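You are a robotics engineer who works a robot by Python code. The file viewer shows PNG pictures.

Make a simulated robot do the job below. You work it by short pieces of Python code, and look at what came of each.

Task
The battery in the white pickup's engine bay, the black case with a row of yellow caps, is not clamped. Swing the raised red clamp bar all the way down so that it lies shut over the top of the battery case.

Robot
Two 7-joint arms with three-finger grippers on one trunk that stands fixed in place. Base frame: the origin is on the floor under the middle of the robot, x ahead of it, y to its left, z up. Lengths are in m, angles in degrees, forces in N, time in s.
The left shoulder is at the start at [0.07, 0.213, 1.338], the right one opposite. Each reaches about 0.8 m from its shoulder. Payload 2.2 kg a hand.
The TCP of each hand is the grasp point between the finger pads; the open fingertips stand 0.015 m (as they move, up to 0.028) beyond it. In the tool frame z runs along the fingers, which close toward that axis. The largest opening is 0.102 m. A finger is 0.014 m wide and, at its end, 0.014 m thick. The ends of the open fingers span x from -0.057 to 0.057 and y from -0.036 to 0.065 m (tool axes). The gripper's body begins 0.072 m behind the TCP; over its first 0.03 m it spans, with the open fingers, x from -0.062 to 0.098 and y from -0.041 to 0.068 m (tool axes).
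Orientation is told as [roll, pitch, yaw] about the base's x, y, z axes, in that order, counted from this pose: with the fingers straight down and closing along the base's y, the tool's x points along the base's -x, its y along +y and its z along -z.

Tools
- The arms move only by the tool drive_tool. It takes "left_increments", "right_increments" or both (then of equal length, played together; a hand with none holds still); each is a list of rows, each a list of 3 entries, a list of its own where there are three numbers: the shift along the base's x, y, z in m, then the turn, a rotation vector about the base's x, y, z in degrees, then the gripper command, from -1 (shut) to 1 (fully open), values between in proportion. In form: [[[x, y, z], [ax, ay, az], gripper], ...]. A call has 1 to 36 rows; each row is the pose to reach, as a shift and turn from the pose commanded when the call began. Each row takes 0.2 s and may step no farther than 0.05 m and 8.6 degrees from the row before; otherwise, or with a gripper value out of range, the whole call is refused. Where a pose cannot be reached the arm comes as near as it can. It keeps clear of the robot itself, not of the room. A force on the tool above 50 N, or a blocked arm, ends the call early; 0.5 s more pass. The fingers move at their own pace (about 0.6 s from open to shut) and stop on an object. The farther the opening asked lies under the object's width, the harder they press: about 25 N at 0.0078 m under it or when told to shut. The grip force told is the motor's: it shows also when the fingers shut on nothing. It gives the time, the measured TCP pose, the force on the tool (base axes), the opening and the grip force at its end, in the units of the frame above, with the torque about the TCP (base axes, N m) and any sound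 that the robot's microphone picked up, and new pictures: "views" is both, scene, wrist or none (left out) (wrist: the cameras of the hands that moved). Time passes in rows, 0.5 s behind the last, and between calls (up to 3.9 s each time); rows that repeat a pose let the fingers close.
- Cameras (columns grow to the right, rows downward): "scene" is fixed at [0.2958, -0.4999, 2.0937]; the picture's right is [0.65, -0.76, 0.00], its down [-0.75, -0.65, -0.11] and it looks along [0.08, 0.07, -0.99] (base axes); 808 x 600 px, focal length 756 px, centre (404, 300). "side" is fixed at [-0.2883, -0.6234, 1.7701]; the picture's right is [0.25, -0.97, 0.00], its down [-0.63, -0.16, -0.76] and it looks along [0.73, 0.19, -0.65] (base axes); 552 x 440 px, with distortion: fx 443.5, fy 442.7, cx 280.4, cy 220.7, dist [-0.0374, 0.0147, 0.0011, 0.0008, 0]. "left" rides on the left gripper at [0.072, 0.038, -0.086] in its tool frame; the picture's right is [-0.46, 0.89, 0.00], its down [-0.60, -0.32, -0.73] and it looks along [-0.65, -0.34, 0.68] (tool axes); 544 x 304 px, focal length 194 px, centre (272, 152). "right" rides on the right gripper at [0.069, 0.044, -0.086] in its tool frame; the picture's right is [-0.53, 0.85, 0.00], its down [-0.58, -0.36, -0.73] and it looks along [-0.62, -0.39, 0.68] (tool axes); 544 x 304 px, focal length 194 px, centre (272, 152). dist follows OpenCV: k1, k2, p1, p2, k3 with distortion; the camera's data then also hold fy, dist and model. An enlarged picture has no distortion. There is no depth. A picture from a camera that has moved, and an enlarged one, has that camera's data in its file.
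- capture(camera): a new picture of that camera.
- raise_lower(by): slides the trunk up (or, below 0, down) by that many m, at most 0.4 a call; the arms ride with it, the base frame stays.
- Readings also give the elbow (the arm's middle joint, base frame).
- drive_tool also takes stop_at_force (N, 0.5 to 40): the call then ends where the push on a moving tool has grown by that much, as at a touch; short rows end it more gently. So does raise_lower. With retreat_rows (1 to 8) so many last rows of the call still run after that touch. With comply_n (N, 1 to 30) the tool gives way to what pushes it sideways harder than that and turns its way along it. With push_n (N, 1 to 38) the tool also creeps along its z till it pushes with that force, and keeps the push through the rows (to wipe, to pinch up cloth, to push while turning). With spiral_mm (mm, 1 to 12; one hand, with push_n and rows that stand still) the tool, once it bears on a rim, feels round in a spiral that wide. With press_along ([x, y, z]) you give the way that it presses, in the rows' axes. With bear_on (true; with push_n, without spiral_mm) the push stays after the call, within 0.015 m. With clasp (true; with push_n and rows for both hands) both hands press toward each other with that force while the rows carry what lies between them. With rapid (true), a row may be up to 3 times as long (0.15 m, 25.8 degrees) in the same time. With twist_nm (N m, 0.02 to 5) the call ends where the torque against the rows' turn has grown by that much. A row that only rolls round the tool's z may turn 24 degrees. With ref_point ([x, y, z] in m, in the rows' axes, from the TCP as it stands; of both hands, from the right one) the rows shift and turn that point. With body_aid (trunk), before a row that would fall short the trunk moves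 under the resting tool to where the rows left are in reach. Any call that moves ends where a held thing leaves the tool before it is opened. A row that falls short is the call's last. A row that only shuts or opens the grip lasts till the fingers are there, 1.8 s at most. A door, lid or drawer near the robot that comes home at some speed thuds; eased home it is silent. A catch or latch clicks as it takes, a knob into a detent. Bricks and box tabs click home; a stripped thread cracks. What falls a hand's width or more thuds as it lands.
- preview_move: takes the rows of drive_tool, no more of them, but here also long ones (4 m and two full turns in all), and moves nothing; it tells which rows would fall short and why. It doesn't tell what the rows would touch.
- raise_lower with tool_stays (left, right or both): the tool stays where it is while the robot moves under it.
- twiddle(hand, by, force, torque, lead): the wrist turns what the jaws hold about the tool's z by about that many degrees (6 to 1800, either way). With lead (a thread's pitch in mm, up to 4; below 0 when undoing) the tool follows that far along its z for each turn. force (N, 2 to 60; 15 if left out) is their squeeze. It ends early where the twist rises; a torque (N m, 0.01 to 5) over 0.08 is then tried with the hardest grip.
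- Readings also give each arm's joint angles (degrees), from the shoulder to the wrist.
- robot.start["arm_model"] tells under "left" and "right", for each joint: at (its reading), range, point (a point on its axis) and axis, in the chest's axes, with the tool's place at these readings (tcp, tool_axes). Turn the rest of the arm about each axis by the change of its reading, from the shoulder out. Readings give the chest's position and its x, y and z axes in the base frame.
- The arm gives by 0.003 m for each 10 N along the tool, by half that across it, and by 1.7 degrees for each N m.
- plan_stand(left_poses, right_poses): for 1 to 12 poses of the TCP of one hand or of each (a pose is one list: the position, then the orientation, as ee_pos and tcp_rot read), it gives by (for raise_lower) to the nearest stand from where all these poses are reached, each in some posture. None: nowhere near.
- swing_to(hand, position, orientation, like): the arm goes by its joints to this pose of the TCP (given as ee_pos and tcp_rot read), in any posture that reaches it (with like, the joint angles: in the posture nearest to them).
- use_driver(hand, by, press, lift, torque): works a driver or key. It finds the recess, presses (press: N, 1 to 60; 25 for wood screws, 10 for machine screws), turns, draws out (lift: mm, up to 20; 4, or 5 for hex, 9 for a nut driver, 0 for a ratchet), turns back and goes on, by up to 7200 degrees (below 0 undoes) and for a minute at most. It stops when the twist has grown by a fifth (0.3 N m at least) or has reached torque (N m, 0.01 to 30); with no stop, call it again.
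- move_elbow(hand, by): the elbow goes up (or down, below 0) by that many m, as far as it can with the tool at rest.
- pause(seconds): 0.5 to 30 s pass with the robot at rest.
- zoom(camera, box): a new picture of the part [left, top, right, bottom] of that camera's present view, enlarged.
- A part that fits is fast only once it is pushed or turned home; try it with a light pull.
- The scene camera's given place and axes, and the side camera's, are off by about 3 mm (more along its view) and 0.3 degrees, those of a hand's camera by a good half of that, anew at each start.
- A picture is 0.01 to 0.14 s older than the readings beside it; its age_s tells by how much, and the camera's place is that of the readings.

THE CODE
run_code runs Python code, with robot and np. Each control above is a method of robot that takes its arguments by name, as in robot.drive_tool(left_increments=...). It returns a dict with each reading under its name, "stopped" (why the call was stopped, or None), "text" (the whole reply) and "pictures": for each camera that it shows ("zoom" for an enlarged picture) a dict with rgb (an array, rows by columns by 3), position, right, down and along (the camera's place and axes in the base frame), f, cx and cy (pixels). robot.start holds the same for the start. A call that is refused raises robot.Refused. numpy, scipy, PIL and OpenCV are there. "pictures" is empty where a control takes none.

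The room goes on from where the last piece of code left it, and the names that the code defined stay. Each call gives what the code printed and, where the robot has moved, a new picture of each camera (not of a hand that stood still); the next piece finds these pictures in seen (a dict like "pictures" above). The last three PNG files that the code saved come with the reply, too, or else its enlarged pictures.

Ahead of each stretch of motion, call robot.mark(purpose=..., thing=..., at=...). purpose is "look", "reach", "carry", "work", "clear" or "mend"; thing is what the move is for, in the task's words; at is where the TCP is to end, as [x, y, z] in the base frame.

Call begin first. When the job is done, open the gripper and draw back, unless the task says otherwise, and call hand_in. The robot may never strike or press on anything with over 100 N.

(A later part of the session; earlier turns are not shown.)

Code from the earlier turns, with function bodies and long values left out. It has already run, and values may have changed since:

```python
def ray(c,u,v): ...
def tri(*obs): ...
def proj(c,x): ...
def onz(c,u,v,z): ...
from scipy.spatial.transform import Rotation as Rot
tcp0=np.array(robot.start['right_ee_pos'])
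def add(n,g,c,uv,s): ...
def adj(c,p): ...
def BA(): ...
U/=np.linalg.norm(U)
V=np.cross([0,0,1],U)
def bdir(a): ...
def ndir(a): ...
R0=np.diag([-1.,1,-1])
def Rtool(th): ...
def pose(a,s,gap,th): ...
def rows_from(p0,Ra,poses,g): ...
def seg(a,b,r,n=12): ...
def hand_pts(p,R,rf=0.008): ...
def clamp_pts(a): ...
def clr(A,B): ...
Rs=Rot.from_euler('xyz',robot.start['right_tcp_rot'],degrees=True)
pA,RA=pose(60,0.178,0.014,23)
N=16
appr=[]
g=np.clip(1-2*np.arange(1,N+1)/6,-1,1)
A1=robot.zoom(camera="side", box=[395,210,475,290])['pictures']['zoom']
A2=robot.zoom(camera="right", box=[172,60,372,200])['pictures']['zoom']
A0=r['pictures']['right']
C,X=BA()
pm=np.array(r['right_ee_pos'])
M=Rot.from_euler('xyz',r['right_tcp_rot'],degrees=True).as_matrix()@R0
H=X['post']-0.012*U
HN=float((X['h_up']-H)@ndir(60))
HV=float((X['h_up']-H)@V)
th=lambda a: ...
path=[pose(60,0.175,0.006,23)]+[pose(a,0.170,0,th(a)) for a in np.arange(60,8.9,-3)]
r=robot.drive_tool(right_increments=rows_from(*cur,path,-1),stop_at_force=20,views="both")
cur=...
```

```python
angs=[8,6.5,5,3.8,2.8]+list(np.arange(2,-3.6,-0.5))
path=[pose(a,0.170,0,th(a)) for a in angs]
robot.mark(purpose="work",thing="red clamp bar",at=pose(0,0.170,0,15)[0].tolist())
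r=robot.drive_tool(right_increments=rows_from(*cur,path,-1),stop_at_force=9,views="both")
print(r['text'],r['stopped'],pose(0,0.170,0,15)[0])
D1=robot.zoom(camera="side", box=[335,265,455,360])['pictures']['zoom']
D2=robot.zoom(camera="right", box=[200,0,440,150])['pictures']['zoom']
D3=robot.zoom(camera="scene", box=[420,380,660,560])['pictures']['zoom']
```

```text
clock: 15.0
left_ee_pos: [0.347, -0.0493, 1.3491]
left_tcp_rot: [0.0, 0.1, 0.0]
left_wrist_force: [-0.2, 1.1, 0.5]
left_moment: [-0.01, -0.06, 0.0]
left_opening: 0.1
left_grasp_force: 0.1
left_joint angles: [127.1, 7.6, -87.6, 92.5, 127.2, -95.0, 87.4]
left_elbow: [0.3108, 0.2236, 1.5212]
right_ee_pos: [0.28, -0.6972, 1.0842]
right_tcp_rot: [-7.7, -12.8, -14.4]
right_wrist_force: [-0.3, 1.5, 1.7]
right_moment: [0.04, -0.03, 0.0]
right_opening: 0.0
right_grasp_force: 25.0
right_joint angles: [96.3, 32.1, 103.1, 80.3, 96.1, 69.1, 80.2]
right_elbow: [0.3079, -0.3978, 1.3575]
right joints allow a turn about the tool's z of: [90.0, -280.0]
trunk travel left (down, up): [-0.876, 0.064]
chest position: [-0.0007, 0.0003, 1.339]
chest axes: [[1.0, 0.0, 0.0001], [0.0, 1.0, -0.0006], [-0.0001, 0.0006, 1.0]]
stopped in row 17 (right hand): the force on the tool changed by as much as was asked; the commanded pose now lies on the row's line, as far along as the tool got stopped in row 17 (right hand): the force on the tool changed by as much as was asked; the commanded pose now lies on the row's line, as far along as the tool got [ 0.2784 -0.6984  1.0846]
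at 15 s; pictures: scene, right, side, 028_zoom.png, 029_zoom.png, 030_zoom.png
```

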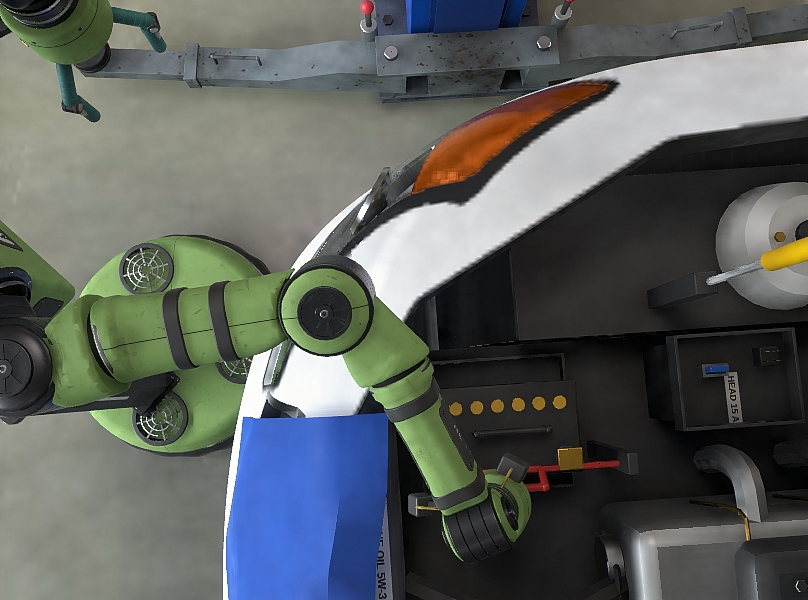

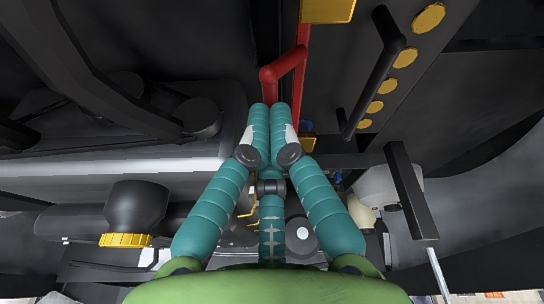

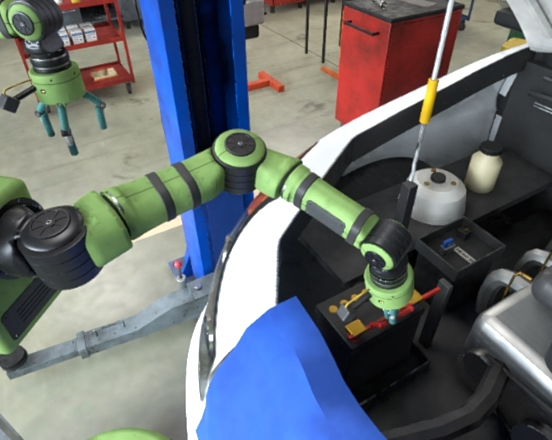

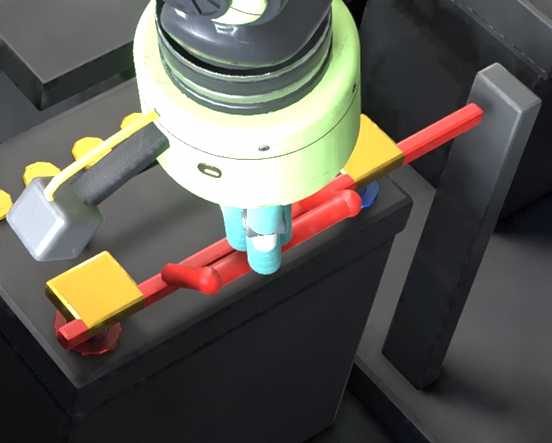

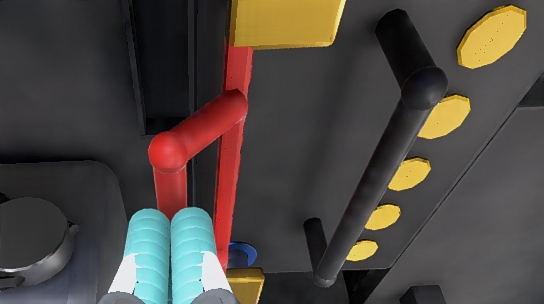

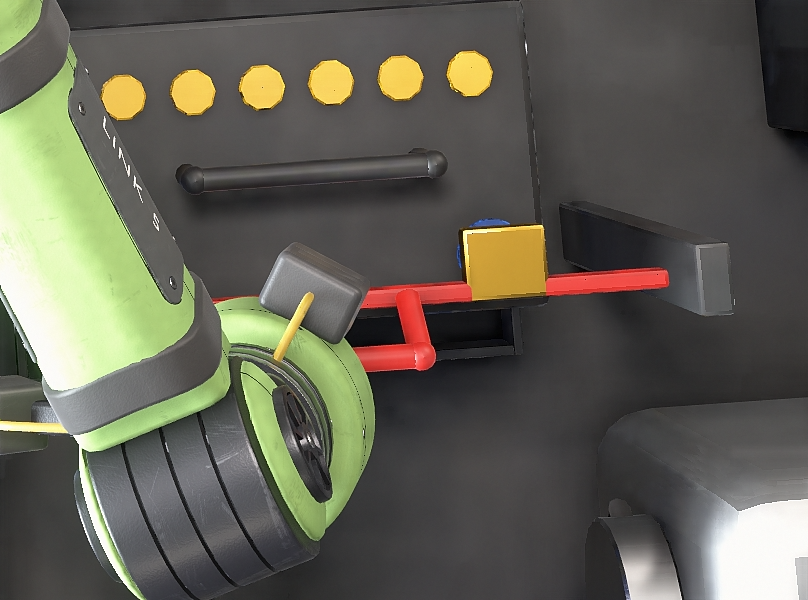

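```python
p0=np.array(r['right_ee_pos']);Ra=Rtool(15)
pE=np.array([0.33,-0.53,1.28]);c1=p0+[0,0,0.09];c2=pE+[-0.025,-0.09,-0.03]
N=11;back=[]
for i in range(1,N+1):
    t=i/N;t=t*t*(3-2*t)
    back.append(((1-t)**3*p0+3*t*(1-t)**2*c1+3*t*t*(1-t)*c2+t**3*pE,Rtool(15*(1-t))))
g=np.clip(-1+2*(np.arange(1,N+1)-3)/5,-1,1)
robot.mark(purpose="clear",thing="red clamp bar",at=pE.tolist())
r=robot.drive_tool(right_increments=rows_from(p0,Ra,back,g),views="both")
print(r['text'],r['stopped'])
E1=robot.zoom(camera="side", box=[335,265,455,360])['pictures']['zoom']
E3=robot.zoom(camera="scene", box=[400,330,680,540])['pictures']['zoom']
E4=robot.zoom(camera="side", box=[300,220,480,400])['pictures']['zoom']
for a in (0,2):
    for n,x in [('tip',H+0.247*bdir(a)),('ball',H+0.192*bdir(a)+HN*ndir(a)+HV*V)]:
        print(a,n,proj(adj(E1,C['side']),x),proj(adj(E3,C['scene']),x))
```

```text
clock: 17.8
left_ee_pos: [0.3464, -0.0501, 1.3496]
left_tcp_rot: [0.0, 0.1, 0.0]
left_wrist_force: [-1.4, 0.7, -0.1]
left_moment: [0.01, 0.01, 0.01]
left_opening: 0.1
left_grasp_force: 0.2
left_joint angles: [127.1, 7.6, -87.6, 92.6, 127.2, -94.9, 87.4]
left_elbow: [0.3108, 0.2236, 1.5212]
right_ee_pos: [0.328, -0.5297, 1.2771]
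right_tcp_rot: [-0.2, -0.2, -15.4]
right_wrist_force: [0.4, -0.1, 0.2]
right_moment: [0.0, -0.04, -0.01]
right_opening: 0.0997
right_grasp_force: 0.0
right_joint angles: [109.3, 2.4, 79.2, 94.8, 69.9, 97.6, 94.9]
right_elbow: [0.3517, -0.2553, 1.4409]
right joints allow a turn about the tool's z of: [80.0, -320.0]
trunk travel left (down, up): [-0.876, 0.064]
chest position: [-0.0003, -0.0003, 1.3383]
chest axes: [[1.0, 0.0, 0.0], [0.0, 1.0, 0.0001], [0.0, -0.0001, 1.0]] None
0 tip [ 72.4174 330.3934] [131.9894 416.4508]
0 ball [210.9817 275.0685] [254.6643 458.8553]
2 tip [ 74.7661 318.4141] [133.32  418.617]
2 ball [215.1195 264.552 ] [258.3991 460.7262]
at 18 s; pictures: scene, right, side, 033_zoom.png, 034_zoom.png, 035_zoom.png
```

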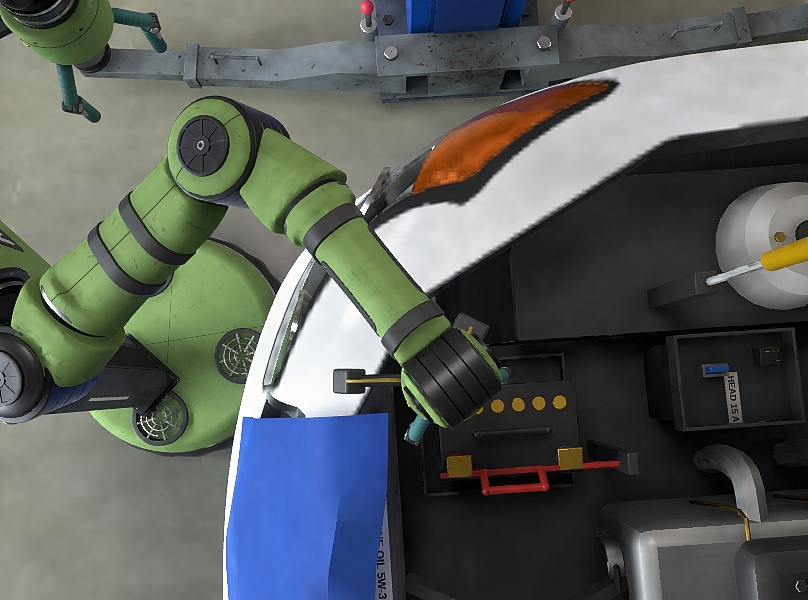

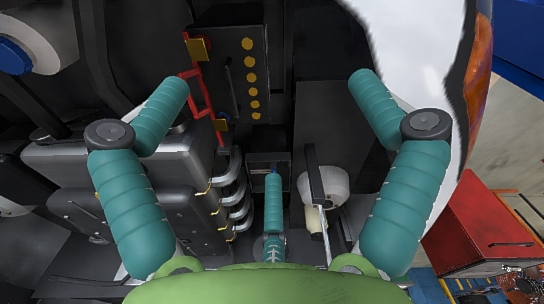

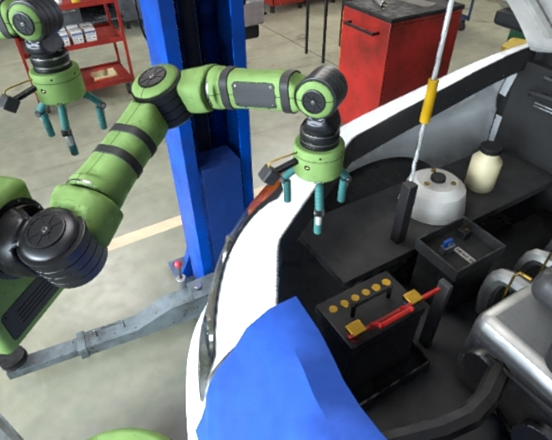

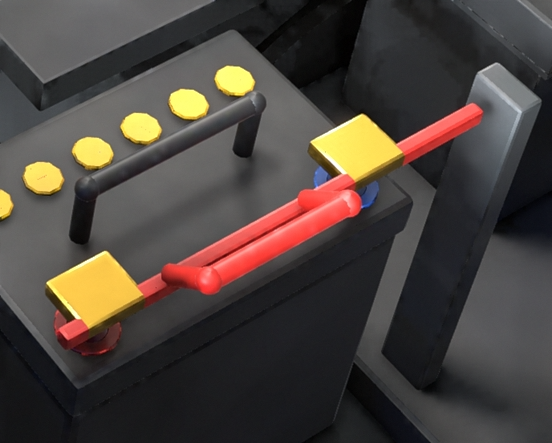

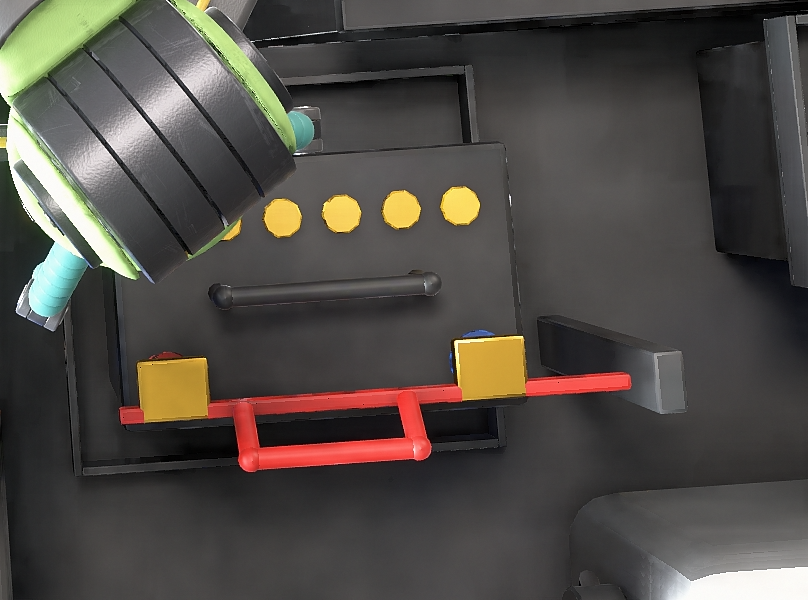

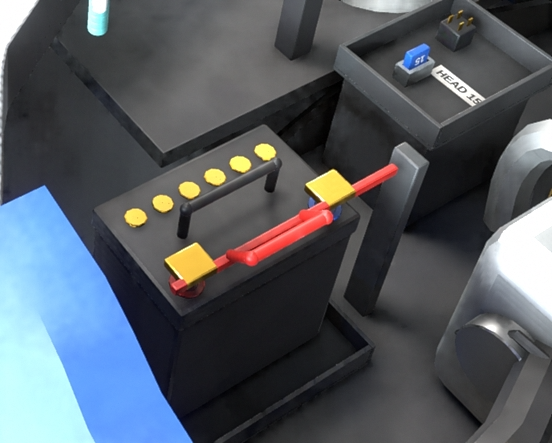

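```python
s,c=adj(E1,C['side']),adj(E3,C['scene'])
for n,q in [('bar',[((63,340),(121,416)),((478,113),(630,381))]),('handle',[((208,280),(249,459)),((348,203),(420,448))])]:
    a,b=[tri((s,*x),(c,*y))[0] for x,y in q];d=a-b
    print(n,a,b,np.degrees(np.arctan2(d[2],-d@U)))
print('terminal tops',X['red'][2],X['blue'][2])
```

```text
bar [ 0.2358 -0.6264  1.0266] [ 0.4099 -0.8019  1.0281] -0.35185416469225117
handle [ 0.2617 -0.682   1.0537] [ 0.3183 -0.7392  1.0537] -0.04125788324624818
terminal tops 1.0207948697013993 1.021931609075329
at 18 s; pictures: none, as the robot has not moved
```

Request:
hand_in()

```text
Handed in.
```

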